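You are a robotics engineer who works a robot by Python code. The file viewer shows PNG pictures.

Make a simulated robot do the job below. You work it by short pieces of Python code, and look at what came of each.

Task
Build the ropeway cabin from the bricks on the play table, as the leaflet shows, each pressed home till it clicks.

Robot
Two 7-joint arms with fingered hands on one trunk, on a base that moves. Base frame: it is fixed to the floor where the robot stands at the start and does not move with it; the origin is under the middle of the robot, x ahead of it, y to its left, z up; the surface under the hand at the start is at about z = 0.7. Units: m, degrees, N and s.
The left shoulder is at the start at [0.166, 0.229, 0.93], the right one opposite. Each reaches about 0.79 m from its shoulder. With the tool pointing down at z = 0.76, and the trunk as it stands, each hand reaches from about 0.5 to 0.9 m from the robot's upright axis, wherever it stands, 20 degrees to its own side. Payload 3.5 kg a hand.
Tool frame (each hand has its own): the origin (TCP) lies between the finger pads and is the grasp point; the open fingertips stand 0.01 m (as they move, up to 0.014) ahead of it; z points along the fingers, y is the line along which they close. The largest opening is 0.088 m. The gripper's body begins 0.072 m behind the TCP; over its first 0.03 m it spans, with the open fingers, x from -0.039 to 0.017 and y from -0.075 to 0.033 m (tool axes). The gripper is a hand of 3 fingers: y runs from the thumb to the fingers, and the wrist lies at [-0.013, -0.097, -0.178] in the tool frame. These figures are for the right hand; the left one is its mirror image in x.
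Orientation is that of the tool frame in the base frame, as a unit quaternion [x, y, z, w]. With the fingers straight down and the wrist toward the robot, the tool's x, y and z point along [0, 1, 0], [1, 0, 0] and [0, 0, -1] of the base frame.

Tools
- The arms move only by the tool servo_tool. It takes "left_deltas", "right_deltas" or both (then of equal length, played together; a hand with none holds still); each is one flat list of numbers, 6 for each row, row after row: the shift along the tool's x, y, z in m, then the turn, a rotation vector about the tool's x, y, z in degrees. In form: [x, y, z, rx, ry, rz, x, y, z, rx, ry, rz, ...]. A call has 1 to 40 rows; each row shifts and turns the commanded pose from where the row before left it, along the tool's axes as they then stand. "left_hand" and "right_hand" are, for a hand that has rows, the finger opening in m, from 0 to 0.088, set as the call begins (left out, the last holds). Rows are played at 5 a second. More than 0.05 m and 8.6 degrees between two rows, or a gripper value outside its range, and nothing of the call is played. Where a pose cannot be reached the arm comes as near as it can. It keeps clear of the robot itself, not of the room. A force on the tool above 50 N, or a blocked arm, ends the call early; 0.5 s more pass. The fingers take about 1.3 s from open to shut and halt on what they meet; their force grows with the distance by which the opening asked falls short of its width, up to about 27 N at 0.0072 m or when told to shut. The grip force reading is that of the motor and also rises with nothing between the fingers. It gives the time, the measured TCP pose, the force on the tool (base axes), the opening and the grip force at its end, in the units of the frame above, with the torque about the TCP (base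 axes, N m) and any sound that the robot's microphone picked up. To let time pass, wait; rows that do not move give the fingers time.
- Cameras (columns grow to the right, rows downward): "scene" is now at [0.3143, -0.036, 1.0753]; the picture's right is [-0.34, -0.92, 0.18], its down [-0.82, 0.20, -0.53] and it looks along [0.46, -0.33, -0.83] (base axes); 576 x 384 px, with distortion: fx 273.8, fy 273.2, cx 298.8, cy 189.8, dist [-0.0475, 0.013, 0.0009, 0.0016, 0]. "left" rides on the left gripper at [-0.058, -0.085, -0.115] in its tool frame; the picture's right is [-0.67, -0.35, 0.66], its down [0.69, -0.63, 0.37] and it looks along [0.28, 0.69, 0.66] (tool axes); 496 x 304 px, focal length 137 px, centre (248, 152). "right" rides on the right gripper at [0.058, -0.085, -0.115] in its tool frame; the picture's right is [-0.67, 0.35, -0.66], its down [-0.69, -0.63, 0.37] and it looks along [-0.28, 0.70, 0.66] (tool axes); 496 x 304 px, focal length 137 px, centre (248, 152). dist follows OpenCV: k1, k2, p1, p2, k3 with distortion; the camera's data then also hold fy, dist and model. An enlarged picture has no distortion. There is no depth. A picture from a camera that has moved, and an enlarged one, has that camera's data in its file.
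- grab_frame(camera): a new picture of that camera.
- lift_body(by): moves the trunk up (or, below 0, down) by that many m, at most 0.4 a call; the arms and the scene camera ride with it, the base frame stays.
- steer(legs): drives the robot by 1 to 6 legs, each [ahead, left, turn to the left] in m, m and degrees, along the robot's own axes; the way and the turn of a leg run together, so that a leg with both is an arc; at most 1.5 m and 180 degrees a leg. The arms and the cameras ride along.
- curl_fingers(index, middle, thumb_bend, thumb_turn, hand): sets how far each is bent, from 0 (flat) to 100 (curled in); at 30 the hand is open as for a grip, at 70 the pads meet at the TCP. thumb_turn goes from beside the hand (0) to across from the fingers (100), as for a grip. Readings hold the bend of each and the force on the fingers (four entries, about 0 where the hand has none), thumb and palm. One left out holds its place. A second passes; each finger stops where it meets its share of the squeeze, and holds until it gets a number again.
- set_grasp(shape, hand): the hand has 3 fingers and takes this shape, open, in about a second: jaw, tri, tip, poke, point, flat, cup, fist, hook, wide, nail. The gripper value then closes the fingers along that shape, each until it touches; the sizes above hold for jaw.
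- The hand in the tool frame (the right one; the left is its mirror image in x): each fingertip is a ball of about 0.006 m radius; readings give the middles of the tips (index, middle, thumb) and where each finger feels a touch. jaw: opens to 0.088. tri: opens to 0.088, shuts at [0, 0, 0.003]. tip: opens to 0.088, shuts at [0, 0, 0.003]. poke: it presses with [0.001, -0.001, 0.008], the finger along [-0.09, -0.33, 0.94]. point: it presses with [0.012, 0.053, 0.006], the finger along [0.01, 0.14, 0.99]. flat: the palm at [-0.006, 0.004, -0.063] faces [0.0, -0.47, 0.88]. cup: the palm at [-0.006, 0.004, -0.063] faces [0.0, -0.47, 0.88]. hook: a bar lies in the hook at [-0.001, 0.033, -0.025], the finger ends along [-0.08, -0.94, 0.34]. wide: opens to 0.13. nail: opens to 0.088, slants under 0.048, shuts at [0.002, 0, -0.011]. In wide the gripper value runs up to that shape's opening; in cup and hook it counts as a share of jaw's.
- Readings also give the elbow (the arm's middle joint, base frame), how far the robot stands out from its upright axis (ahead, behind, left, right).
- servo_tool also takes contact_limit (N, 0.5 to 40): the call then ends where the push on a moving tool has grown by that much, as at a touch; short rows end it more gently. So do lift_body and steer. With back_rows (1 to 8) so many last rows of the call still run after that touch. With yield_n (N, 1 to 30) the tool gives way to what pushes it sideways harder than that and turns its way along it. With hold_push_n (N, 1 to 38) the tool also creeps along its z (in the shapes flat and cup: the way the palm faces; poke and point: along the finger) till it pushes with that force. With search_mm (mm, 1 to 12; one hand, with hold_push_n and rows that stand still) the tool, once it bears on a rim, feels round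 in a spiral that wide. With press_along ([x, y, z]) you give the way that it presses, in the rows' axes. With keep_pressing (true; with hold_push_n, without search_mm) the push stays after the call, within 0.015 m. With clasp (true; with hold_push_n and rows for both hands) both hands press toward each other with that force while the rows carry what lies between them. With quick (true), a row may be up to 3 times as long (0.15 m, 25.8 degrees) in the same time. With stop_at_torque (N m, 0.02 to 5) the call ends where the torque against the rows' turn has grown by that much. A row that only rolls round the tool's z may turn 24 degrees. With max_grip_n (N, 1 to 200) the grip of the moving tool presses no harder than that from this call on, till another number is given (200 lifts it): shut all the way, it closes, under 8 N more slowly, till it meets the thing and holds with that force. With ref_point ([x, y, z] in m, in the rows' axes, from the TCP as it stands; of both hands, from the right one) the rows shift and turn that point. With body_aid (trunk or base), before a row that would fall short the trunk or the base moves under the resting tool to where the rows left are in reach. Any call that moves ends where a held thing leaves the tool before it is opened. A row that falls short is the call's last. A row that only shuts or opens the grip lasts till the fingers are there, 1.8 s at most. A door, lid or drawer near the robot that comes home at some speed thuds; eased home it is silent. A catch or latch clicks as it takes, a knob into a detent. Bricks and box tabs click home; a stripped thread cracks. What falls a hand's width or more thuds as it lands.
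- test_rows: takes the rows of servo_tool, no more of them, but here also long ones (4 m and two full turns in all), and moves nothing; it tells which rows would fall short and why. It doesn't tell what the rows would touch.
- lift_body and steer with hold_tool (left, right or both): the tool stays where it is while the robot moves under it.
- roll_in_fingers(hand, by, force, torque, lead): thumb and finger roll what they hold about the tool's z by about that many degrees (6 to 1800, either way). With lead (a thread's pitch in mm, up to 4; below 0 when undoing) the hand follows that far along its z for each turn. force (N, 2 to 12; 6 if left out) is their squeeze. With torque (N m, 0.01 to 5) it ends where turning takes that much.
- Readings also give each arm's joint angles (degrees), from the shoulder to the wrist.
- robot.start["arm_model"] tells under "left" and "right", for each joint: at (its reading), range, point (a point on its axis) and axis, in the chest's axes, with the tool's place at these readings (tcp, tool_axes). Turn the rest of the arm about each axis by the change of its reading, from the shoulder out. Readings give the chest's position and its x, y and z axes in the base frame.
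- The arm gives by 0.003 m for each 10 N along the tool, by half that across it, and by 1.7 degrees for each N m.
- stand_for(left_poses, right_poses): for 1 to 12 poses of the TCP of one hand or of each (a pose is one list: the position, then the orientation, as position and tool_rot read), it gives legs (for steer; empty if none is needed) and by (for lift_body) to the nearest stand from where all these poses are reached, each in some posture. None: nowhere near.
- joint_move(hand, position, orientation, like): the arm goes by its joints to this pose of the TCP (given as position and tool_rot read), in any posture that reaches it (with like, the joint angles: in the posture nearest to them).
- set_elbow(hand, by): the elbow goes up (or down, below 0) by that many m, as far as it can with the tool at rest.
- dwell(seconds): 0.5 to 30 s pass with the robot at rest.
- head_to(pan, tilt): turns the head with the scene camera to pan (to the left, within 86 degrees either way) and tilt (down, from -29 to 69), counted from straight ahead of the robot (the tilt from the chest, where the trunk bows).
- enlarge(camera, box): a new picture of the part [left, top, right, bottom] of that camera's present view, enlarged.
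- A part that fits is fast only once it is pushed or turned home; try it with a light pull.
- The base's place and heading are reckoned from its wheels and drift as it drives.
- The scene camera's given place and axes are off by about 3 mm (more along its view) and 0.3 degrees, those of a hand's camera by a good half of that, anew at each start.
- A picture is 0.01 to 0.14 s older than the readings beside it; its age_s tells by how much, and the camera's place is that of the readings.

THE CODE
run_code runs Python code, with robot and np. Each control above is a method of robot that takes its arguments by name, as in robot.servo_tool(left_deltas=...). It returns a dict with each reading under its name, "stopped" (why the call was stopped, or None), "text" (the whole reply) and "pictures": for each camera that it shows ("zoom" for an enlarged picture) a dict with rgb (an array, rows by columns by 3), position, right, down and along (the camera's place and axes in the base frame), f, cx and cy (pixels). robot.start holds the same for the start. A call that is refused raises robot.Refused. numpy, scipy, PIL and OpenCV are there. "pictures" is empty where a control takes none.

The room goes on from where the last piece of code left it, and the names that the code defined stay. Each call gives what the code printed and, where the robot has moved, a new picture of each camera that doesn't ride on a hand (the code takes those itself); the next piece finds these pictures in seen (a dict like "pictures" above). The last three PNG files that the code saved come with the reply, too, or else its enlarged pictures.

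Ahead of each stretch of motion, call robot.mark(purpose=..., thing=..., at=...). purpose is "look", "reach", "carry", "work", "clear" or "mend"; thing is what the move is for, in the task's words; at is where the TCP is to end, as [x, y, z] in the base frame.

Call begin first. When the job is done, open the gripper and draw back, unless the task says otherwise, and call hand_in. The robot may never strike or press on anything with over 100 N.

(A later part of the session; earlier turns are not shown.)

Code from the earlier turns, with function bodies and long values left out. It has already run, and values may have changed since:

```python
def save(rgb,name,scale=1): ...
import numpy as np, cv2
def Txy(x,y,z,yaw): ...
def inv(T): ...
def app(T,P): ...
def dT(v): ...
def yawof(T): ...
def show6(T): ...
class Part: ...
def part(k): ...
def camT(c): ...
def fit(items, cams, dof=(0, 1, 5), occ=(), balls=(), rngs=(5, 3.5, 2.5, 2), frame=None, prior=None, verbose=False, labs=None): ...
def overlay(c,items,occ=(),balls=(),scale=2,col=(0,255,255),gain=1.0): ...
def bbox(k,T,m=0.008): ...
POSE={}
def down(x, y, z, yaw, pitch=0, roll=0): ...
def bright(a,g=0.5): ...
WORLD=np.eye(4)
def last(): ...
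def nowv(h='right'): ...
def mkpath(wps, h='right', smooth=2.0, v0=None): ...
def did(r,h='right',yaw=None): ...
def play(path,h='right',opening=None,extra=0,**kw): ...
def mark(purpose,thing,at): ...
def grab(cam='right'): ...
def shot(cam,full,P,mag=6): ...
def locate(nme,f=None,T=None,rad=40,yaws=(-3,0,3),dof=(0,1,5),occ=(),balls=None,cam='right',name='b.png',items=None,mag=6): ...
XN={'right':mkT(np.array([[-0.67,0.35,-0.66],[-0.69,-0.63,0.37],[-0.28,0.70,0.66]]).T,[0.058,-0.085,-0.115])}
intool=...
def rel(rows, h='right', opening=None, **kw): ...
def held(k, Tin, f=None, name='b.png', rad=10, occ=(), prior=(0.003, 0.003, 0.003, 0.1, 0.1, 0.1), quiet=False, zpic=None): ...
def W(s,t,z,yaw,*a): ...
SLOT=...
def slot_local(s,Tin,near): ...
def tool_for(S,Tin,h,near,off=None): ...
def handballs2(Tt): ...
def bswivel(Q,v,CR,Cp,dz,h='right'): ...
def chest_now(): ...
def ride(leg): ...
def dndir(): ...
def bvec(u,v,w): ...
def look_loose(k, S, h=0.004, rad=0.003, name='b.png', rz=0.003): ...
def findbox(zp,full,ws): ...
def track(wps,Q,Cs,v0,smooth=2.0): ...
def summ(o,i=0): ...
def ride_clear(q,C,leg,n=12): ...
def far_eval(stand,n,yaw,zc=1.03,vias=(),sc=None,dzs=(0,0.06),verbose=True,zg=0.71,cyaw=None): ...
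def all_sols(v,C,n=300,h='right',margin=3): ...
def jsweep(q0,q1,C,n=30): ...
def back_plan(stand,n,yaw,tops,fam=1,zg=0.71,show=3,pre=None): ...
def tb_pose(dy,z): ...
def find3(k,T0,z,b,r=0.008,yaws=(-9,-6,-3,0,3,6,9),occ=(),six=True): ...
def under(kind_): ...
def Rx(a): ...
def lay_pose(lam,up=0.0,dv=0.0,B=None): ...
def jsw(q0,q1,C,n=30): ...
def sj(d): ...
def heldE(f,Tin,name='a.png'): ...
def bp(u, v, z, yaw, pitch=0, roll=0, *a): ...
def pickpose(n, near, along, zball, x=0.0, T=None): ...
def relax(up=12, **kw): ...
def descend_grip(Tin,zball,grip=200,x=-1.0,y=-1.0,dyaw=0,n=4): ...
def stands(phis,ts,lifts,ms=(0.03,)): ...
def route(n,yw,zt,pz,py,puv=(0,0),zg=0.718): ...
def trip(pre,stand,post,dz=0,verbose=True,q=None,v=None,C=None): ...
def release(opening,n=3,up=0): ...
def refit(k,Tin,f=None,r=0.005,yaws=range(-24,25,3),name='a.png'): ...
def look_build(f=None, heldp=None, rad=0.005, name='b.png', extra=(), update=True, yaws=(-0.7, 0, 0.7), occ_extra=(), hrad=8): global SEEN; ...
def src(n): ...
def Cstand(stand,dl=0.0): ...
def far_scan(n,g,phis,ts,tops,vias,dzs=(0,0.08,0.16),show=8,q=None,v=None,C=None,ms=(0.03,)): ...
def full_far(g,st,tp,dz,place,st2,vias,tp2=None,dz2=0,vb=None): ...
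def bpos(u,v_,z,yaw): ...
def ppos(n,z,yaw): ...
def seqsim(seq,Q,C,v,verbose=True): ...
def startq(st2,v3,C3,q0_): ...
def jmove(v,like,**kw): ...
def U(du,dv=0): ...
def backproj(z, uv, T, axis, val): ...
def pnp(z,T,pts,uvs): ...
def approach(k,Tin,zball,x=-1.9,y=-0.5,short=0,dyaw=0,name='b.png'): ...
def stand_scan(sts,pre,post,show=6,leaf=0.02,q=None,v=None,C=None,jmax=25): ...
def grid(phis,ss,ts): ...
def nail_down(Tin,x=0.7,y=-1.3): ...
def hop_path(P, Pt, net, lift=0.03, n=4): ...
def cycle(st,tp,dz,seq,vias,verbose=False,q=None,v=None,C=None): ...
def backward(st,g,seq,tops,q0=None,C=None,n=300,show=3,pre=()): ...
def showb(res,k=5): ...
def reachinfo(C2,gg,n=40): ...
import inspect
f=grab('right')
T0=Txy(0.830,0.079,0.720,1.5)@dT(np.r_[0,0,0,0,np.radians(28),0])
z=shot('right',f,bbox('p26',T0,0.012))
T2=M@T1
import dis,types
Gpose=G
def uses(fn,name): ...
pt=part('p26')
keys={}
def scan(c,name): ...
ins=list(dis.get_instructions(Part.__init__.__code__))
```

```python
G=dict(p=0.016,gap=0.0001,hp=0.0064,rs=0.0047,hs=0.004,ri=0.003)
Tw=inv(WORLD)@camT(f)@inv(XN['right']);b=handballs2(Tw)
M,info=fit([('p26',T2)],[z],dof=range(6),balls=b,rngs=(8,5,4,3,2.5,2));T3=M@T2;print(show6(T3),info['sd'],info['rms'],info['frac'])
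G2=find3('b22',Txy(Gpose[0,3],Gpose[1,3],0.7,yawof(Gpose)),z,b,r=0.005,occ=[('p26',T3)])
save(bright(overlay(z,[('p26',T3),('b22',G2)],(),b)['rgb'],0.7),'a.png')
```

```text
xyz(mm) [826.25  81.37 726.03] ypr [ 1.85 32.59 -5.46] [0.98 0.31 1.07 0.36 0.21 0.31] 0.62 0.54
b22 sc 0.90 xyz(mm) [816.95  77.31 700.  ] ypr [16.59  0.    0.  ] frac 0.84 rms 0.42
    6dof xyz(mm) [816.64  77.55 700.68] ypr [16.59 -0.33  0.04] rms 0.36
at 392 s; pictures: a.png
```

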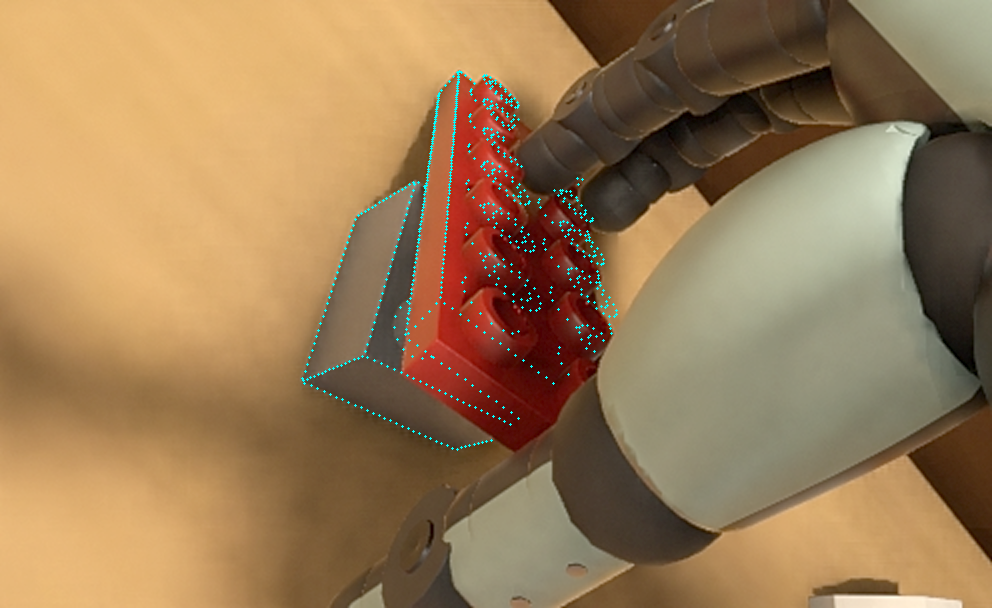

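```python
T3=pnp(z,T2,[(-47.9,15.9,0),(-47.9,15.9,6.4),(47.9,15.9,0),(47.9,15.9,6.4),(-47.9,-15.9,0),(-40,8,10.4)],[(404,372),(437,338),(440,93),(459,72),(515,451),(510,318)]);print(show6(T3))
M,info=fit([('p26',T3)],[z],dof=range(6),balls=b,rngs=(5,4,3,2.5,2));T3=M@T3;print(show6(T3),info['sd'],info['rms'],info['frac'])
save(bright(overlay(z,[('p26',T3),('b22',G2)],(),b)['rgb'],0.7),'a.png')
for p in [(-.048,.016,0),(-.048,-.016,0),(.048,.016,0),(.048,-.016,0),(0,0,0.004)]: print(p,(app(T3,p)*1000).round(1))
for t in last()['right_fingertips']: print((app(inv(T3)@Tw,t)*1000).round(1))
for p in [(.008,.008,.0232),(.008,-.008,.0232),(.016,.016,.0192),(.016,-.016,.0192),(-.008,.008,.0232),(-.008,-.008,.0232)]: print(p,(app(inv(T3)@G2,p)*1000).round(1))
```

```text
res 21.1
xyz(mm) [855.65  67.91 683.36] ypr [10.63 23.6  10.47]
xyz(mm) [847.    72.93 694.3 ] ypr [ 8.49 25.11 11.08] [1.04 0.41 1.18 0.45 0.33 0.37] 0.66 0.52
(-0.048, 0.016, 0) [803.   82.2 717.5]
(-0.048, -0.016, 0) [805.   50.8 711.9]
(0.048, 0.016, 0) [889.   95.1 676.7]
(0.048, -0.016, 0) [891.   63.6 671.1]
(0, 0, 0.004) [848.8  72.4 697.9]
[-17.5  17.5  29.4]
[-17.1   1.3  33.6]
[-88.9  11.1  -3.3]
(0.008, 0.008, 0.0232) [-32.4  20.7  13. ]
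(0.008, -0.008, 0.0232) [-30.4   5.3  17. ]
(0.016, 0.016, 0.0192) [-24.6  29.4  10.5]
(0.016, -0.016, 0.0192) [-20.5  -1.3  18.5]
(-0.008, 0.008, 0.0232) [-46.8  17.2   6.8]
(-0.008, -0.008, 0.0232) [-44.7   1.8  10.8]
at 392 s; pictures: a.png
```

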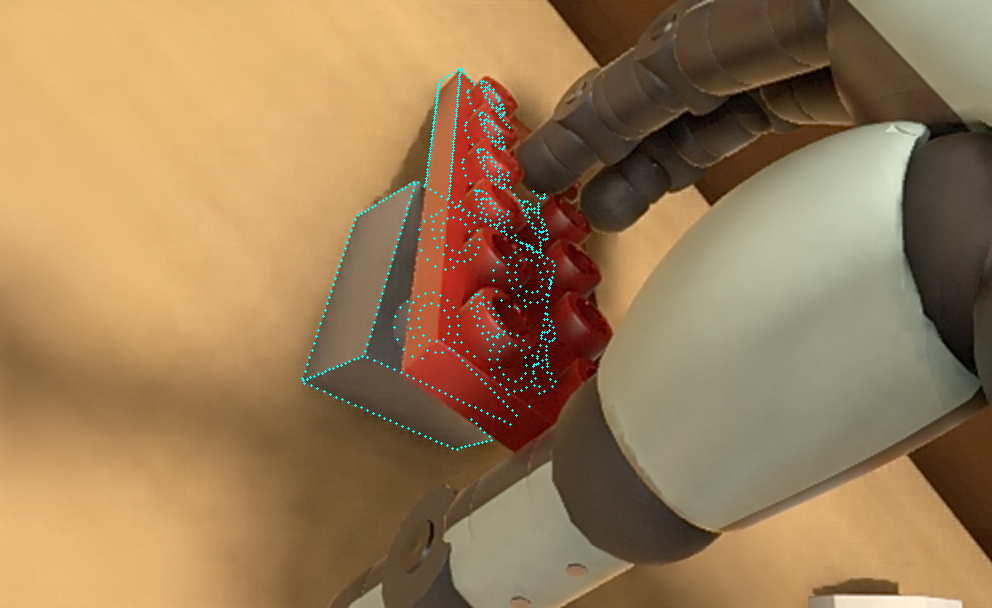

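```python
T3=pnp(z,T2,[(-47.9,15.9,0),(-47.9,15.9,6.4),(47.9,15.9,0),(47.9,15.9,6.4),(-40,8,10.4),(-24,-8,10.4),(-8,-8,10.4)],[(404,372),(437,338),(440,93),(459,72),(510,318),(592,320),(579,262)]);print(show6(T3))
M,info=fit([('p26',T3)],[z],dof=range(6),balls=b,rngs=(5,4,3,2.5,2));T3=M@T3;print(show6(T3),info['sd'],info['rms'],info['frac'])
save(bright(overlay(z,[('p26',T3),('b22',G2)],(),b)['rgb'],0.7),'a.png')
for p in [(-.048,.016,0),(-.048,-.016,0),(.048,.016,0),(.048,-.016,0),(0,0,0.004)]: print(p,(app(T3,p)*1000).round(1))
for t in last()['right_fingertips']: print((app(inv(T3)@Tw,t)*1000).round(1))
for p in [(.008,.008,.0232),(.008,-.008,.0232),(.016,.016,.0192),(.016,-.016,.0192),(-.008,.008,.0232),(-.008,-.008,.0232)]: print(p,(app(inv(T3)@G2,p)*1000).round(1))
```

```text
res 2.2
xyz(mm) [824.16  80.04 725.4 ] ypr [ 3.65 30.71 -2.8 ]
xyz(mm) [823.96  80.64 726.12] ypr [ 3.87 30.5  -3.2 ] [0.42 0.17 0.47 0.25 0.13 0.19] 0.6 0.83
(-0.048, 0.016, 0) [781.2  93.8 749.7]
(-0.048, -0.016, 0) [784.2  61.9 751.3]
(0.048, 0.016, 0) [863.7  99.3 701. ]
(0.048, -0.016, 0) [866.8  67.5 702.5]
(0, 0, 0.004) [826.   81.  729.6]
[14.2  1.3 14.1]
[ 15.7 -15.4  14.9]
[-53.4  -2.8 -26. ]
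(0.008, 0.008, 0.0232) [ 0.5  6.9 -2.7]
(0.008, -0.008, 0.0232) [ 3.5 -8.8 -1.8]
(0.016, 0.016, 0.0192) [ 7.7 16.4 -2.6]
(0.016, -0.016, 0.0192) [ 13.8 -14.9  -0.8]
(-0.008, 0.008, 0.0232) [-13.    3.8 -10.8]
(-0.008, -0.008, 0.0232) [ -9.9 -11.9  -9.9]
at 392 s; pictures: a.png
```

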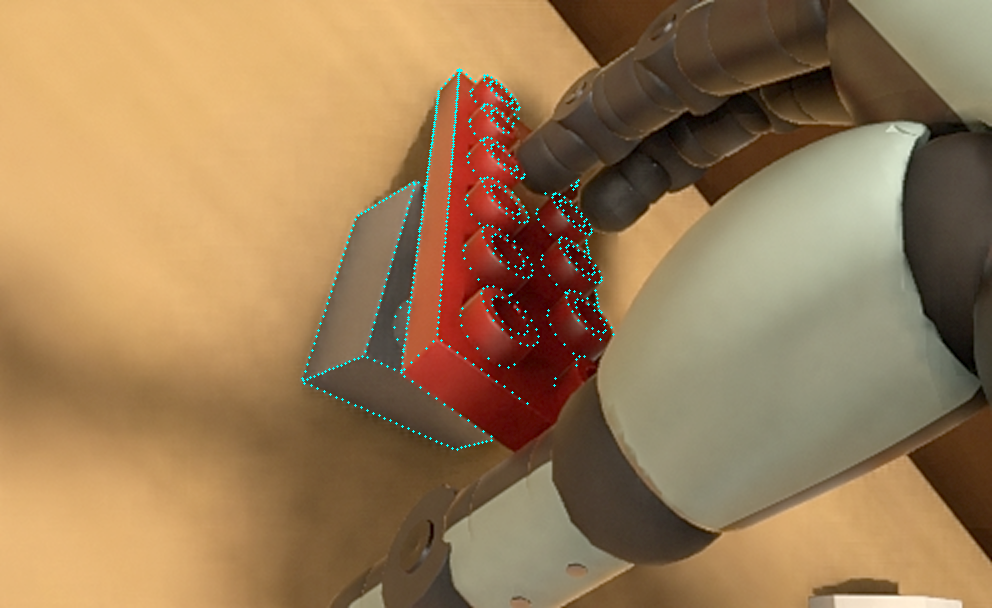

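```python
r=rel([(0,-0.5,-1.0)]*7+[(0,0,-2),(0,0,-3)])
f=grab();z=shot('right',f,bbox('p26',T0,0.015));Tw=inv(WORLD)@camT(f)@inv(XN['right']);b=handballs2(Tw)
save(bright(overlay(z,[('b22',G2)],(),b)['rgb'],0.7),'a.png')
```

```text
t=394.2 stop=None | tcp [806.8  79.1 744.1] ypr [ 1.82 -1.22  0.22] | F [-0.6, -0.6, -0.2] M [-0.01, 0.0, 0.03] | open 0.0741 grip 0.0 ff [0.0, 0.0, 0.1, 0.1, 0.0, 0.1]
   q [39.9, 104.0, -79.5, 93.6, 51.6, -39.7, 122.9] elbow [0.5842, -0.0808, 1.1398] clear [0.089, 0.071, 0.259] chest [0.0598, 0.0527, 1.0957] tips [[0.0052, 0.0314, 0.0039], [-0.0113, 0.0342, 0.0032], [-0.0046, -0.0576, -0.0019]]
   * right joints allow a turn about the tool's z of : [80.0, -110.0]
at 394 s; pictures: scene, a.png
```

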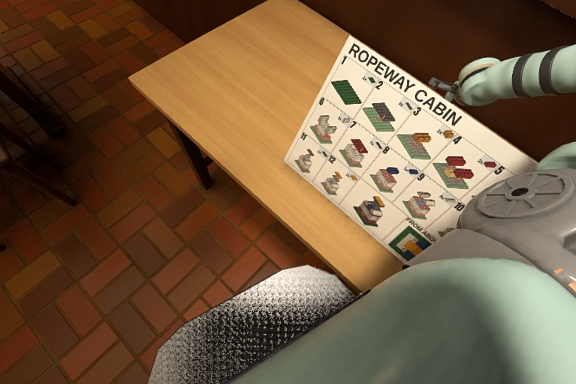

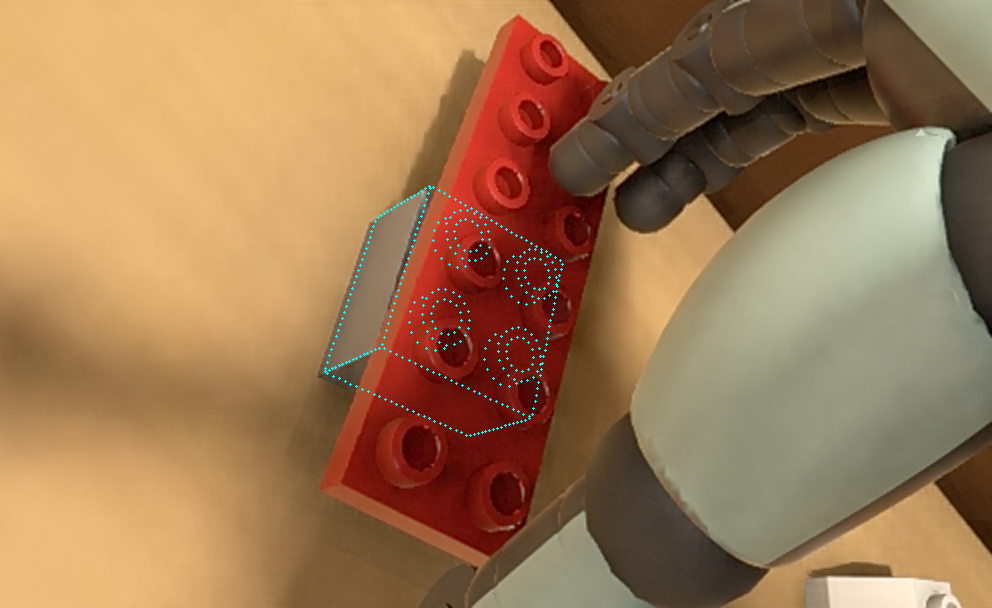

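```python
z=shot('right',f,bbox('p26',Txy(0.818,0.081,0.7232,3.5),0.008))
Tp=find3('p26',Txy(0.818,0.081,0.7232,3.5),z,b,r=0.008,yaws=range(-8,9,2))
save(bright(overlay(z,[('p26',Tp)],(),b)['rgb'],0.7),'a.png')
POSE['red26B']=Tp;POSE['greyB']=G2
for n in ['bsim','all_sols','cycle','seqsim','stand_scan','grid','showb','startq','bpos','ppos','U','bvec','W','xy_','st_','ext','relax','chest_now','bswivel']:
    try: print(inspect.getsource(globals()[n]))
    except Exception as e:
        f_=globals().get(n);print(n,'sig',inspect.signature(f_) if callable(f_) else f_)
```

```text
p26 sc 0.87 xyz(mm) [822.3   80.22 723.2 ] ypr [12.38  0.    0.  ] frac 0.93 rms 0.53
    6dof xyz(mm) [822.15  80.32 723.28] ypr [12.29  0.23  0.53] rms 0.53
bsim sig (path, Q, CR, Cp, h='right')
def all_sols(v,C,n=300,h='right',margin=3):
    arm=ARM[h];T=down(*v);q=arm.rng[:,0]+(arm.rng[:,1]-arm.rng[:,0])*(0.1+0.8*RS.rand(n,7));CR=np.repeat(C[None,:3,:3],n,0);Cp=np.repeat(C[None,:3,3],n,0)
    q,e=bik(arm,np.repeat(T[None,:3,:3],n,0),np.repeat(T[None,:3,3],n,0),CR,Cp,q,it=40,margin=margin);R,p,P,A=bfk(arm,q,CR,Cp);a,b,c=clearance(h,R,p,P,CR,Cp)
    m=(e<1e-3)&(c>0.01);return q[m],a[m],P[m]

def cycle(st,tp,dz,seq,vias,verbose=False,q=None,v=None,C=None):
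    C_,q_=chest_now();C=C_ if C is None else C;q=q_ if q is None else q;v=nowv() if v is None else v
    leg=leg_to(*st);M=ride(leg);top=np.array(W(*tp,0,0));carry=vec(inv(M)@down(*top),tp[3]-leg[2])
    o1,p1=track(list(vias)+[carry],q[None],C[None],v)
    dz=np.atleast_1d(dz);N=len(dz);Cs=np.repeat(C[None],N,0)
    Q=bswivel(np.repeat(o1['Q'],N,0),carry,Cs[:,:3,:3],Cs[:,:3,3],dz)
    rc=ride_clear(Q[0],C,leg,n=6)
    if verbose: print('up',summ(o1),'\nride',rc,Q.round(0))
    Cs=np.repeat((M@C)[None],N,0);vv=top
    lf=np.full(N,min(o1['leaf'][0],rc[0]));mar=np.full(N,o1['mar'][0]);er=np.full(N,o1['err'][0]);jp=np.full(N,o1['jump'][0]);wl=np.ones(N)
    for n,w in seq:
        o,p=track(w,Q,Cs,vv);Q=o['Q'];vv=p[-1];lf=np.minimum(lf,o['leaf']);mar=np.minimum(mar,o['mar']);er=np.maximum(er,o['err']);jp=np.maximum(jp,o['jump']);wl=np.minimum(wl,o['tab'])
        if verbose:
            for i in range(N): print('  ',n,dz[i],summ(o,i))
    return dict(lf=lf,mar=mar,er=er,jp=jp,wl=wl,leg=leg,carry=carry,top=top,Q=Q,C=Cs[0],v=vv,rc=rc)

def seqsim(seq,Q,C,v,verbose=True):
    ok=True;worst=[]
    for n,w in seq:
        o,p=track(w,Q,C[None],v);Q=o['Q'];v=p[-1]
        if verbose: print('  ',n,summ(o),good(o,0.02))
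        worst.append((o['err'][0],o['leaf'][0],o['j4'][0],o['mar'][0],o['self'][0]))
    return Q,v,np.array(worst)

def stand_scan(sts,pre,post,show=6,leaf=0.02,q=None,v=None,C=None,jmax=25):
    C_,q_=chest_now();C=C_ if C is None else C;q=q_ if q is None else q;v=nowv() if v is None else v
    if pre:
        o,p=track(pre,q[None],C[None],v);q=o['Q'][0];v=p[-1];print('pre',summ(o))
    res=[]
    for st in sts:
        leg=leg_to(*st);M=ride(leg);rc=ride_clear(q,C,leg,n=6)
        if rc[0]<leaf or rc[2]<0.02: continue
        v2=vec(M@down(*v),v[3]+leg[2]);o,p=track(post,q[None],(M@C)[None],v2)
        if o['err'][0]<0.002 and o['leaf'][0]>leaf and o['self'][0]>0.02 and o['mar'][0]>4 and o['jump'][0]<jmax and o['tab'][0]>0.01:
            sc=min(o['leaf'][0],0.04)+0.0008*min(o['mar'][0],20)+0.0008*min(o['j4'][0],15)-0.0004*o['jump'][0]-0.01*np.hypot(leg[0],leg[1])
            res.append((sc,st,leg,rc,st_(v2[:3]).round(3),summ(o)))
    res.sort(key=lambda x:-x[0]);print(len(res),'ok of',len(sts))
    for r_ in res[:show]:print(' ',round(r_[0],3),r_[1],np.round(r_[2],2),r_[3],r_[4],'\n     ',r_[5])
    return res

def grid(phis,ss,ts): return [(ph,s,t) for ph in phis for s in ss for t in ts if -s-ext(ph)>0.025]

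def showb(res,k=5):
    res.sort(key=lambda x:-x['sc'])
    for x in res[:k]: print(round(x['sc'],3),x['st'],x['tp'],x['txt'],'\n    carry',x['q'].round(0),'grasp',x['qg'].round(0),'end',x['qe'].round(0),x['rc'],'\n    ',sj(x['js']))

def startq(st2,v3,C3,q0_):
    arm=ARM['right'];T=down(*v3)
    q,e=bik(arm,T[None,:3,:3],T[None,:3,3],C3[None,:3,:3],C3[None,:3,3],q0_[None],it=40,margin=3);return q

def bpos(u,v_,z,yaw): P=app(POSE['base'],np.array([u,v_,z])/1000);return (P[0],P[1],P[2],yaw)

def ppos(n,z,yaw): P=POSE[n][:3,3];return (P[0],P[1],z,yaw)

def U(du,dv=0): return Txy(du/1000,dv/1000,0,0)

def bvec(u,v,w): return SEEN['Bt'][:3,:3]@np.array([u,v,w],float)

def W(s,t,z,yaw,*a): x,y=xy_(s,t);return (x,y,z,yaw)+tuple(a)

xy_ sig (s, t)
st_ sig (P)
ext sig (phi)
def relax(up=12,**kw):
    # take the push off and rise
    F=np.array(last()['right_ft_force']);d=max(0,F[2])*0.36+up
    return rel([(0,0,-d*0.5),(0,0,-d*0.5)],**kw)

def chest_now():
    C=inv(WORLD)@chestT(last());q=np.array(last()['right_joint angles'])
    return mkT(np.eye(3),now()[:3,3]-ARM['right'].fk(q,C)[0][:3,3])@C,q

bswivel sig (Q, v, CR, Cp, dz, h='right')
at 394 s; pictures: a.png
```

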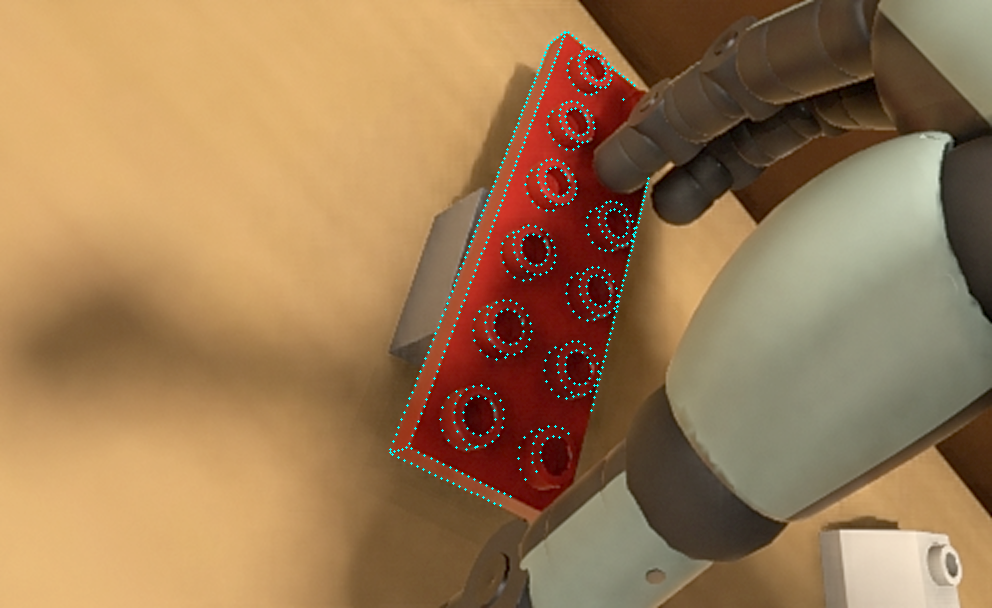

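```python
C,q=chest_now();v=nowv();print(v.round(4),q)
g=pickpose('red26B',100,False,0.0036);print(g)
seq=[('turn',[(0.812,0.080,0.762,25),(g[0],g[1],0.762,g[3]-10),(g[0],g[1],0.752,g[3])]),('down',[tuple(g)]),('lift',[(g[0],g[1],0.80,g[3]-10),(g[0]-0.01,g[1]-0.01,0.87,70),W(0.5,0.62,1.03,30)])]
Q,v2,w=seqsim(seq,q[None],C,v)
seq[2]=('lift',[(g[0],g[1],0.80,g[3]),(g[0]-0.01,g[1]-0.01,0.87,g[3]),W(0.46,0.58,1.01,90)])
Q,v2,w=seqsim(seq,q[None],C,v)
```

```text
[ 0.8068  0.0791  0.7441  1.822  -1.2199  0.2189] [ 39.9 104.  -79.5  93.6  51.6 -39.7 122.9]
[8.21170065e-01 8.06862646e-02 7.29800000e-01 1.02384595e+02
 0.00000000e+00 0.00000000e+00]
   turn err 0.001 leaf 0.043 self 0.256 wall 0.027 mar 22 j4 21 jump 37 q [  58.   85. -123.   35.    3.   82.   38.] elbow z 1.07 [False]
   down err 0.000 leaf 0.020 self 0.254 wall 0.027 mar 24 j4 15 jump 3 q [  53.   80. -122.   29.    6.   84.   36.] elbow z 1.04 [ True]
   lift err 0.000 leaf 0.036 self 0.209 wall 0.030 mar 1 j4 20 jump 26 q [ 25. 144. -57.  96. -40.  31. 171.] elbow z 1.31 [False]
   turn err 0.001 leaf 0.043 self 0.256 wall 0.027 mar 22 j4 21 jump 37 q [  58.   85. -123.   35.    3.   82.   38.] elbow z 1.07 [False]
   down err 0.000 leaf 0.020 self 0.254 wall 0.027 mar 24 j4 15 jump 3 q [  53.   80. -122.   29.    6.   84.   36.] elbow z 1.04 [ True]
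   lift err 0.001 leaf 0.032 self 0.238 wall 0.027 mar 13 j4 18 jump 16 q [ 98. 134. -97.  84. -64.  81.  94.] elbow z 1.19 [ True]
at 394 s; pictures: none, as the robot has not moved
```

```python
dzs=np.array([0,0.03,0.06]);Cs=np.repeat(C[None],3,0)
for yw in (92,97,102.4):
  for zt in (0.762,0.80):
    g2=g.copy();g2[3]=yw
    Q=bswivel(np.repeat(q[None],3,0),v,Cs[:,:3,:3],Cs[:,:3,3],dzs)
    o,p=track([(0.812,0.080,zt,25),(g[0],g[1],zt,yw-10),(g[0],g[1],0.752,yw),tuple(g2)],Q,Cs,v)
    for i in range(3): print(yw,zt,dzs[i],summ(o,i))
qq,a,P=all_sols(g,C,n=400,margin=8)
for i in np.argsort(-a)[:400:12]: print(qq[i].round(0),a[i].round(3),P[i,3].round(3))
```

```text
92 0.762 0.0 err 0.001 leaf 0.047 self 0.256 wall 0.044 mar 25 j4 29 jump 36 q [  56.   87. -119.   43.   10.   68.   46.] elbow z 1.07
92 0.762 0.03 err 0.000 leaf 0.043 self 0.252 wall 0.044 mar 4 j4 29 jump 26 q [  47.   88. -101.   43.   -1.   66.   51.] elbow z 1.07
92 0.762 0.06 err 0.000 leaf 0.043 self 0.252 wall 0.044 mar 4 j4 29 jump 26 q [  47.   88. -101.   43.   -1.   66.   51.] elbow z 1.07
92 0.8 0.0 err 0.166 leaf 0.004 self 0.253 wall 0.044 mar 1 j4 29 jump 68 q [ 13.  80. -26.  43. 162. -70. -71.] elbow z 1.02
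92 0.8 0.03 err 0.321 leaf 0.004 self 0.250 wall 0.044 mar 1 j4 28 jump 95 q [ 13.  80. -26.  42. 162. -70. -71.] elbow z 1.02
92 0.8 0.06 err 0.321 leaf 0.004 self 0.250 wall 0.044 mar 1 j4 28 jump 95 q [ 13.  80. -26.  42. 162. -70. -71.] elbow z 1.02
97 0.762 0.0 err 0.001 leaf 0.037 self 0.255 wall 0.036 mar 17 j4 23 jump 41 q [  57.   83. -127.   37.   12.   76.   40.] elbow z 1.06
97 0.762 0.03 err 0.001 leaf 0.032 self 0.252 wall 0.036 mar 3 j4 23 jump 25 q [  46.   85. -100.   37.   -6.   73.   47.] elbow z 1.05
97 0.762 0.06 err 0.001 leaf 0.032 self 0.252 wall 0.036 mar 3 j4 23 jump 25 q [  46.   85. -100.   37.   -6.   73.   47.] elbow z 1.05
97 0.8 0.0 err 0.400 leaf 0.026 self 0.241 wall 0.070 mar 1 j4 50 jump 65 q [ 160.  146. -146.   75.  115.  -77.  -41.] elbow z 1.04
97 0.8 0.03 err 0.401 leaf 0.026 self 0.241 wall 0.070 mar 1 j4 51 jump 49 q [ 160.  146. -146.   75.  115.  -77.  -41.] elbow z 1.04
97 0.8 0.06 err 0.401 leaf 0.026 self 0.241 wall 0.070 mar 1 j4 51 jump 49 q [ 160.  146. -146.   75.  115.  -77.  -41.] elbow z 1.04
102.4 0.762 0.0 err 0.001 leaf 0.021 self 0.253 wall 0.028 mar 8 j4 15 jump 42 q [  57.   79. -134.   29.   15.   86.   34.] elbow z 1.04
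102.4 0.762 0.03 err 0.001 leaf 0.018 self 0.252 wall 0.028 mar 3 j4 15 jump 23 q [ 45.  81. -99.  29. -11.  82.  42.] elbow z 1.03
102.4 0.762 0.06 err 0.001 leaf 0.018 self 0.252 wall 0.028 mar 3 j4 15 jump 23 q [ 45.  81. -99.  29. -11.  82.  42.] elbow z 1.03
102.4 0.8 0.0 err 0.368 leaf 0.085 self 0.248 wall 0.070 mar 1 j4 50 jump 102 q [ 29. 101. -66.  69. 163. -48. -78.] elbow z 1.12
102.4 0.8 0.03 err 0.196 leaf -0.009 self 0.252 wall 0.027 mar 1 j4 14 jump 52 q [ 24.  76. -29.  28. 162. -87. -76.] elbow z 1.00
102.4 0.8 0.06 err 0.196 leaf -0.009 self 0.252 wall 0.027 mar 1 j4 14 jump 52 q [ 24.  76. -29.  28. 162. -87. -76.] elbow z 1.00
[  56.   79. -131.   29. -119.  -85.  -96.] 0.022 [ 0.599 -0.004  1.04 ]
[  51.   81. -115.   29.    1.   83.   38.] 0.021 [ 0.598 -0.014  1.039]
[  57.   78. -138.   28.   18.   87.   33.] 0.02 [5.980e-01 1.000e-03 1.037e+00]
[  48.   81. -104.   29. -140.  -82.  -93.] 0.019 [ 0.597 -0.02   1.037]
[ 41.  82. -86.  29. -20.  81.  44.] 0.015 [ 0.596 -0.03   1.032]
[  40.   82.  -83.   29. -156.  -81.  -88.] 0.014 [ 0.595 -0.032  1.03 ]
[ 39.  81. -82.  29. -23.  81.  45.] 0.013 [ 0.595 -0.032  1.03 ]
[ 33.  81. -65.  29. -36.  82.  49.] 0.008 [ 0.593 -0.04   1.023]
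[ 29.  79. -50.  29. -49.  83.  51.] 0.002 [ 0.59  -0.045  1.016]
[ 26.  77. -38.  28. -59.  85.  53.] -0.004 [ 0.588 -0.048  1.009]
[ 24.  75. -24.  28. -72.  87.  54.] -0.011 [ 0.585 -0.05   1.   ]
[ 58.  59. 139.  28.  89. 113.  19.] -0.012 [0.586 0.041 0.997]
[ 23.  74. -21.  28. 156. -88. -74.] -0.012 [ 0.584 -0.051  0.998]
[ 23.  74. -20.  28. 155. -88. -74.] -0.013 [ 0.584 -0.051  0.998]
[ 57.  58. 134.  28.  94. 114.  19.] -0.015 [0.585 0.04  0.992]
[ 22.  72. -12.  28. -85.  90.  54.] -0.017 [ 0.583 -0.05   0.992]
[ 22.  71.  -5.  28. 142. -92. -70.] -0.021 [ 0.581 -0.05   0.987]
[ 52.  56. 119.  29. 109. 119.  20.] -0.024 [0.58  0.037 0.979]
[ 51.  55. 114.  29. 115. 120.  21.] -0.027 [0.579 0.035 0.974]
[ 49.  54. 110.  29. 120. 121.  22.] -0.029 [0.578 0.033 0.971]
[  23.   65.   17.   28. -119.  100.   53.] -0.031 [ 0.576 -0.044  0.972]
[  43.   53.   93.   29.   44. -122.  -69.] -0.034 [0.573 0.022 0.959]
[  41.   53.   86.   29.   53. -122.  -67.] -0.035 [0.572 0.014 0.956]
[  39.   54.   80.   29.   60. -121.  -65.] -0.036 [0.571 0.009 0.953]
[  37.   54.   75.   29.   66. -120.  -64.] -0.036 [0.571 0.003 0.952]
[  26.   60.   38.   29.  103. -108.  -63.] -0.037 [ 0.572 -0.032  0.958]
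[  27.   59.   42.   29.   99. -110.  -63.] -0.038 [ 0.572 -0.028  0.957]
at 394 s; pictures: none, as the robot has not moved
```

```python
yw=96
o,p=track([(0.807,0.079,0.785,2)],q[None],C[None],v);q1=o['Q'][0];print(summ(o))
hv=np.array([g[0],g[1],0.775,yw,0,0])
qq,a,P=all_sols(hv,C,n=400,margin=8)
res=[]
for qi,ai in zip(qq,a):
    if ai<0.04: continue
    js=jsw(q1,qi,C);g2=g.copy();g2[3]=yw
    o,p=track([tuple(g2)],qi[None],C[None],hv)
    o2,p2=track([(g[0],g[1],0.80,yw),(g[0]-0.01,g[1]-0.01,0.87,yw),W(0.46,0.58,1.01,90)],o['Q'],C[None],p[-1])
    res.append((js['dq'],qi,js,summ(o),summ(o2)))
res.sort(key=lambda x:x[0])
for x in res[:5]: print(x[1].round(0),sj(x[2]),'\n   ',x[3],'\n   ',x[4])
```

```text
err 0.000 leaf 0.092 self 0.256 wall 0.070 mar 37 j4 47 jump 5 q [ 43. 110. -79.  97.  62. -40. 113.] elbow z 1.17
[ 37.  94. -77.  48. -20.  69.  57.] leaf 0.060 tab 0.038 self 0.256 zmin 0.775 dip 0.000 dev 0.074 tilt 10.821 dq 109.525 len 0.158 
    err 0.000 leaf 0.027 self 0.259 wall 0.037 mar 54 j4 25 jump 3 q [ 35.  86. -77.  39. -20.  71.  54.] elbow z 1.05 
    err 0.000 leaf 0.036 self 0.225 wall 0.037 mar 11 j4 27 jump 8 q [ 40. 136. -73.  84. -20.  71.  73.] elbow z 1.27
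[ 43.  94. -86.  48. -16.  69.  55.] leaf 0.064 tab 0.038 self 0.256 zmin 0.775 dip 0.000 dev 0.066 tilt 9.782 dq 109.613 len 0.143 
    err 0.000 leaf 0.030 self 0.259 wall 0.037 mar 54 j4 25 jump 3 q [ 40.  86. -86.  39. -14.  71.  51.] elbow z 1.05 
    err 0.000 leaf 0.039 self 0.227 wall 0.037 mar 12 j4 27 jump 7 q [ 50. 135. -77.  84. -28.  71.  78.] elbow z 1.26
[ 42.  94. -85.  48. -17.  69.  56.] leaf 0.063 tab 0.037 self 0.256 zmin 0.775 dip 0.000 dev 0.067 tilt 9.983 dq 109.685 len 0.146 
    err 0.000 leaf 0.030 self 0.259 wall 0.037 mar 54 j4 25 jump 3 q [ 39.  86. -84.  39. -15.  71.  52.] elbow z 1.05 
    err 0.000 leaf 0.039 self 0.227 wall 0.037 mar 12 j4 27 jump 7 q [ 48. 135. -76.  84. -27.  71.  77.] elbow z 1.26
[ 33.  94. -71.  48. -23.  69.  59.] leaf 0.058 tab 0.038 self 0.256 zmin 0.775 dip 0.000 dev 0.080 tilt 11.548 dq 109.709 len 0.170 
    err 0.000 leaf 0.025 self 0.259 wall 0.037 mar 55 j4 25 jump 3 q [ 33.  86. -71.  39. -24.  71.  55.] elbow z 1.04 
    err 0.000 leaf 0.033 self 0.223 wall 0.037 mar 10 j4 27 jump 8 q [ 34. 137. -71.  83. -15.  71.  70.] elbow z 1.28
[ 40.  94. -82.  47. -18.  69.  56.] leaf 0.062 tab 0.037 self 0.256 zmin 0.775 dip 0.000 dev 0.069 tilt 10.304 dq 109.779 len 0.150 
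    err 0.000 leaf 0.029 self 0.259 wall 0.037 mar 54 j4 25 jump 3 q [ 38.  86. -82.  39. -16.  71.  52.] elbow z 1.05 
    err 0.000 leaf 0.038 self 0.226 wall 0.037 mar 12 j4 27 jump 8 q [ 45. 135. -75.  84. -24.  71.  76.] elbow z 1.27
at 394 s; pictures: none, as the robot has not moved
```

```python
like=np.array([52,93,-108,48,0,69,48.]);qi=startq(None,hv,C,like)[0];js=jsw(q1,qi,C);print(qi.round(0),sj(js))
assert js['leaf']>0.04 and js['zmin']>0.765
mark('mend','red 2x6 plate',g[:3])
r=play(mkpath([(0.807,0.079,0.785,2)]))
r=did(robot.set_grasp(shape='jaw',hand='right'))
r=jmove(hv,qi)
f=grab();Tl,z=locate('red26B',f,rad=30,dof=(0,1,5));Tin=intool(Tl,z);print(show6(Tin))
```

```text
[  56.   94. -108.   47.   -5.   70.   50.] leaf 0.070 tab 0.037 self 0.256 zmin 0.771 dip 0.004 dev 0.047 tilt 7.132 dq 110.676 len 0.110
t=395.2 stop=None | tcp [806.5  80.2 786. ] ypr [ 1.82 -0.24  0.08] | F [0.2, 0.1, -0.3] M [0.0, 0.0, -0.03] | open 0.0741 grip 0.1 ff [0.0, 0.1, 0.1, 0.0, 0.0, 0.0]
   q [42.2, 109.7, -78.0, 96.7, 61.4, -40.5, 113.9] elbow [0.5729, -0.0912, 1.17] clear [0.102, 0.071, 0.256] chest [0.0598, 0.0527, 1.0957] tips [[0.0052, 0.0314, 0.0039], [-0.0092, 0.0343, 0.0034], [-0.0046, -0.0576, -0.0019]]
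   * right joints allow a turn about the tool's z of : [80.0, -30.0]
t=396.1 stop=None | tcp [806.4  80.1 785.9] ypr [ 1.82 -0.08 -0.08] | F [-0.4, -0.5, -0.6] M [0.02, 0.01, 0.0] | open 0.0808 grip 0.1 ff [0.1, 0.0, 0.0, 0.1, 0.0, 0.0]
   q [42.2, 109.7, -78.0, 96.7, 61.4, -40.5, 113.9] elbow [0.5729, -0.0912, 1.17] clear [0.102, 0.071, 0.256] chest [0.0598, 0.0527, 1.0957] tips [[0.0046, 0.0464, 0.0036], [-0.0104, 0.0491, 0.0036], [0.0003, -0.0502, 0.0004]]
t=398.4 stop=None | tcp [821.6  80.8 774.9] ypr [96.09 -0.12  0.11] | F [-0.6, -0.3, -0.3] M [0.01, -0.03, 0.0] | open 0.0808 grip 0.1 ff [0.0, 0.0, 0.1, 0.0, 0.1, 0.0]
   q [53.7, 94.4, -103.6, 47.6, -7.3, 70.3, 50.5] elbow [0.5966, -0.0436, 1.103] clear [0.067, 0.037, 0.259] chest [0.0603, 0.0527, 1.0919] tips [[0.0046, 0.0473, 0.0029], [-0.0104, 0.05, 0.003], [0.0003, -0.0502, 0.0004]]
red26B score 0.79 xyz(mm) [824.87  83.91 723.2 ] ypr [11.91  0.    0.  ] shift [2.6 3.7 0. ] frac 0.94 rms 0.54 
   6dof xyz(mm) [824.8   83.44 723.85] ypr [11.86 -0.15 -0.99] sd [0.07 0.14 0.25 0.31 0.27 0.14] 0.47
xyz(mm) [-2.74  1.99 52.76] ypr [ 1.7414e+02 -6.0000e-02  1.7987e+02]
at 398 s; pictures: scene, b.png
```

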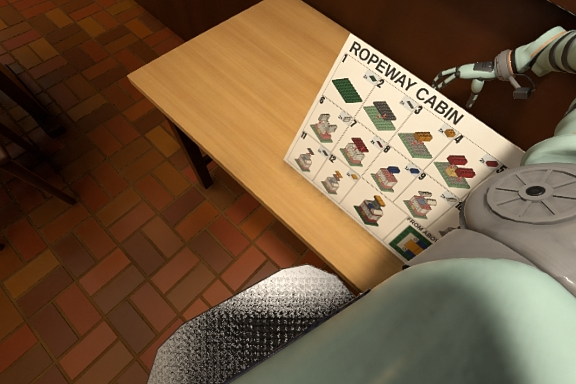

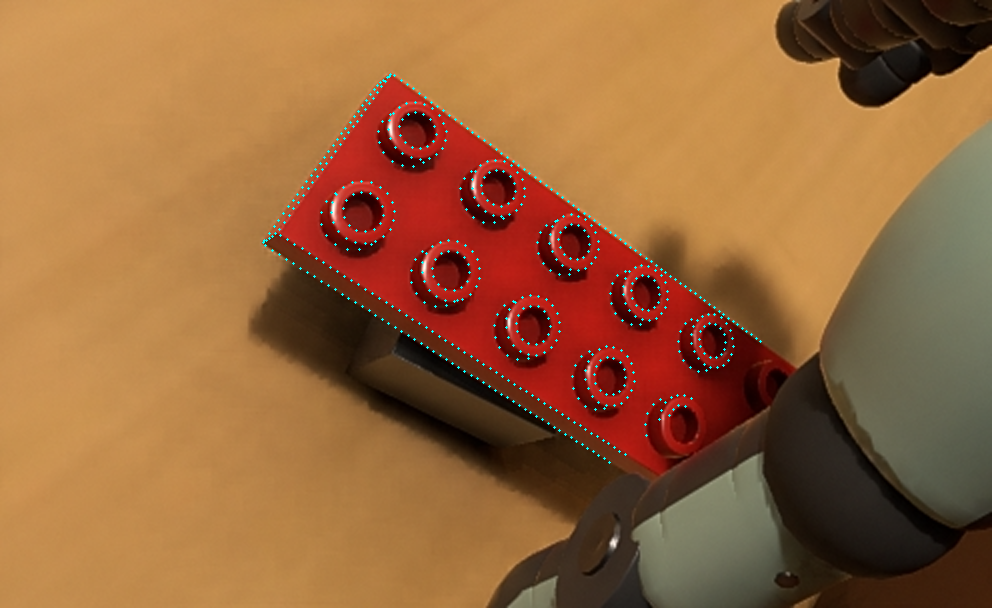

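```python
d=np.array([Tin[0,3]*1000+1.9,Tin[1,3]*1000+0.5,Tin[2,3]*1000-6.6-4,0,0,-3])
r=rel([d*[0.5,0.5,0.25,0,0,0.5],d*[0.5,0.5,0.3,0,0,0.5],d*[0,0,0.25,0,0,0],d*[0,0,0.14,0,0,0],d*[0,0,0.06,0,0,0]],opening=0.046)
Tin=inv(dT(np.r_[d[:3]/1000,np.radians(d[3:])]))@Tin
Tin,z=held('p26',Tin)
```

```text
t=402.3 stop=None | tcp [821.8  83.  733. ] ypr [98.73 -0.14  0.33] | F [-0.3, 0.5, 0.3] M [-0.02, 0.01, 0.01] | open 0.0462 grip 0.1 ff [0.0, 0.0, 0.0, 0.1, 0.1, 0.0]
   q [48.1, 85.2, -102.3, 35.9, -5.8, 75.9, 45.0] elbow [0.5953, -0.0243, 1.0575] clear [0.03, 0.032, 0.257] chest [0.0603, 0.0529, 1.0919] tips [[0.0048, 0.0296, 0.0029], [-0.0087, 0.0295, 0.0038], [-0.0007, -0.0288, 0.0013]]
   * right joints allow a turn about the tool's z of : [200.0, 0.0]
held p26 xyz(mm) [-2.11 -1.55 10.99] ypr [1.7690e+02 1.7000e-01 1.7906e+02] sd [0.05 0.16 0.23 0.28 0.26 0.17] frac 0.97 rms 0.43
at 402 s; pictures: scene, b.png
```

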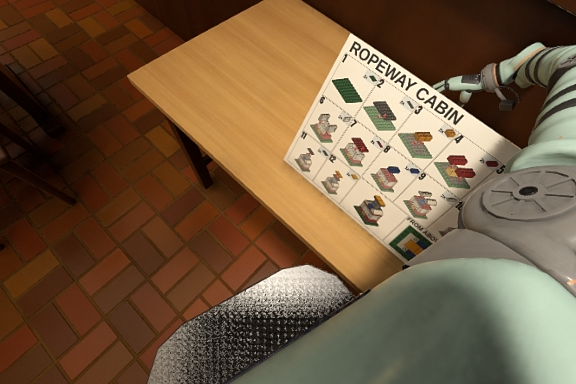

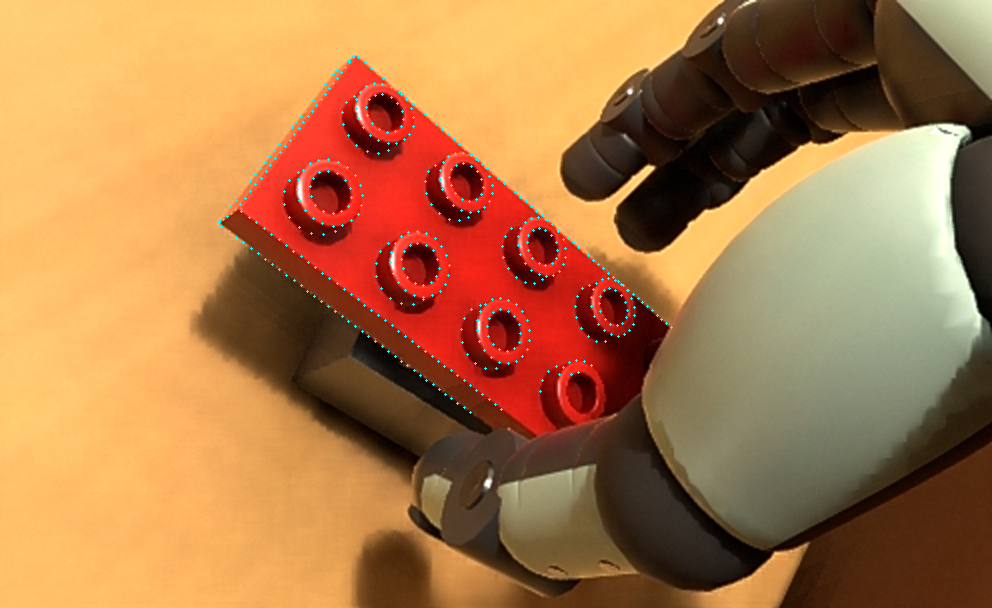

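```python
d=np.array([0,-0.9,4.6,0,0,0])
r=rel([d*0.6,d*0.4])
r=rel([(0,0,0)]*4,opening=0.0,max_grip_n=10)
Tin=inv(dT(np.r_[d[:3]/1000,0,0,0]))@Tin
Tin,z=held('p26',Tin);print(r.get('right_touch'))
```

```text
t=403.1 stop=None | tcp [821.3  82.4 729.1] ypr [98.73 -0.14  0.33] | F [0.5, 0.2, 0.7] M [-0.01, 0.0, 0.01] | open 0.0462 grip 0.1 ff [0.1, 0.1, 0.0, 0.0, 0.0, 0.0]
   q [47.2, 84.1, -102.0, 34.4, -5.4, 76.5, 44.5] elbow [0.5991, -0.0224, 1.0478] clear [0.026, 0.033, 0.257] chest [0.0603, 0.0529, 1.0919] tips [[0.0048, 0.0296, 0.0029], [-0.0087, 0.0295, 0.0038], [-0.0007, -0.0288, 0.0013]]
   * right joints allow a turn about the tool's z of : [200.0, 0.0]
t=404.7 stop=None | tcp [821.3  82.3 729.2] ypr [98.73 -0.14  0.33] | F [-0.2, 0.2, 0.0] M [-0.01, 0.04, 0.0] | open 0.0254 grip 9.9 ff [6.1, 3.5, 0.0, 0.0, 9.6, 0.0]
   q [47.2, 84.1, -102.0, 34.4, -5.4, 76.5, 44.5] elbow [0.5991, -0.0224, 1.0478] clear [0.026, 0.033, 0.257] chest [0.0603, 0.0529, 1.0919] tips [[0.0052, 0.0187, 0.0042], [-0.0099, 0.0192, 0.0047], [0.0006, -0.0214, 0.0031]]
   * left_mean force : [0.07, 0.06, -0.12]
   * right_mean force : [0.15, -0.02, 0.0]
   * right_touch : [[0.0045, 0.0149, 0.003], [-0.0092, 0.0146, 0.0039], [-0.0003, -0.0163, 0.0041]]
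   * right joints allow a turn about the tool's z of : [200.0, 0.0]
held p26 xyz(mm) [-2.1  -1.23  5.57] ypr [178.99  -0.28 178.74] sd [0.05 0.19 0.24 0.3  0.27 0.18] frac 0.96 rms 0.45
[[0.0045, 0.0149, 0.003], [-0.0092, 0.0146, 0.0039], [-0.0003, -0.0163, 0.0041]]
at 405 s; pictures: scene, b.png
```

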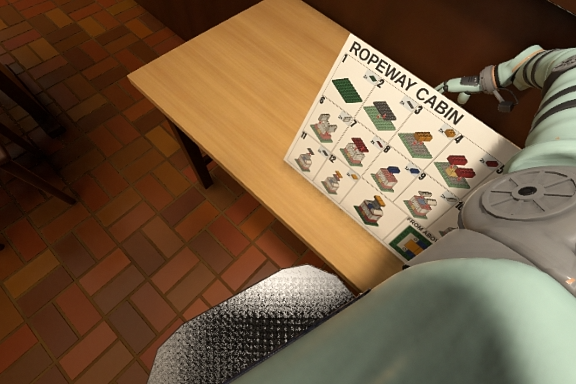

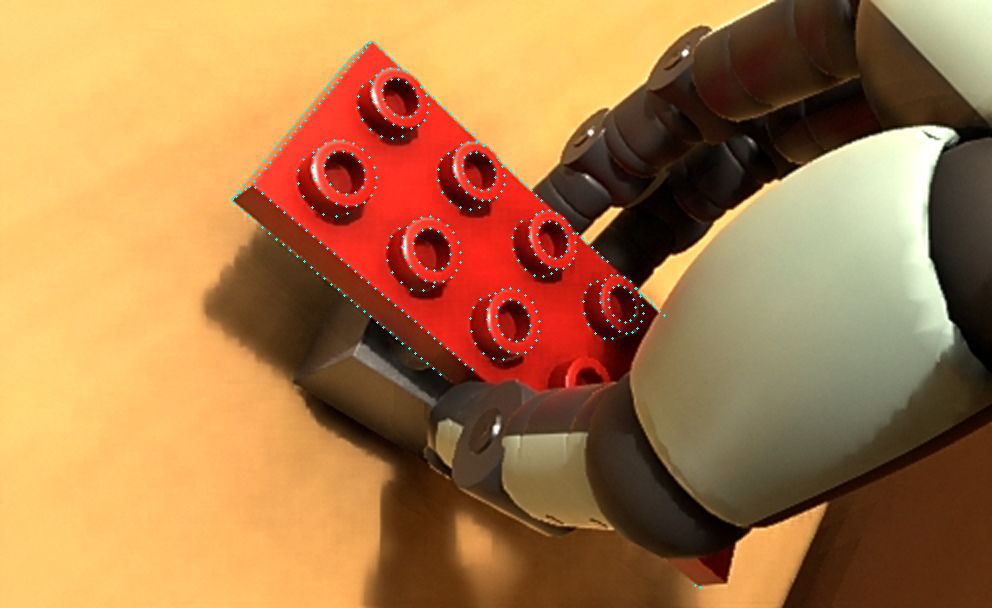

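```python
TinP=Tin.copy()
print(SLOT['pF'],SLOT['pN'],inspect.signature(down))
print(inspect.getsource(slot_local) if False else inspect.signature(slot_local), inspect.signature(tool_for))
C,q=chest_now();v=nowv()
lift=[(v[0],v[1],0.80,v[3]),(v[0]-0.01,v[1]-0.01,0.87,96),W(0.46,0.58,1.01,90)]
o,p=track(lift,q[None],C[None],v);print('lift',summ(o));qc=o['Q'][0];vc=p[-1]
S=slot_local('pF',Tin,11);tv=tool_for(S,Tin,0.014,11);print(show6(S),tv)
print((down(0,0,0,11,18)[:3,:3]).round(2))
```

```text
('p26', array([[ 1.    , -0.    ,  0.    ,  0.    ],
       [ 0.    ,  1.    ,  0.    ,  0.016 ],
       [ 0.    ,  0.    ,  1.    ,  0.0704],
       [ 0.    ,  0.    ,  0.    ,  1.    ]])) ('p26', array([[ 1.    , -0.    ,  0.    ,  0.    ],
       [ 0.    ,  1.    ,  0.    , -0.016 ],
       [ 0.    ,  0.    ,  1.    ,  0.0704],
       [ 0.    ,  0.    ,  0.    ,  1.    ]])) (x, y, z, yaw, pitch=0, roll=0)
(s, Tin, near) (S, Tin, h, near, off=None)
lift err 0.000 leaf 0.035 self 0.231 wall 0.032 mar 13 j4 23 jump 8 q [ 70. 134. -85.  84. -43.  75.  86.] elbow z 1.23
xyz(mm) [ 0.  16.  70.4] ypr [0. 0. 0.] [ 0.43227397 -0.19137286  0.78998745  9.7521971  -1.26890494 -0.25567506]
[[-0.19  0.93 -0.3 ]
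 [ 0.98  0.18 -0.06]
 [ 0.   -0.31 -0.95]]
at 405 s; pictures: none, as the robot has not moved
```

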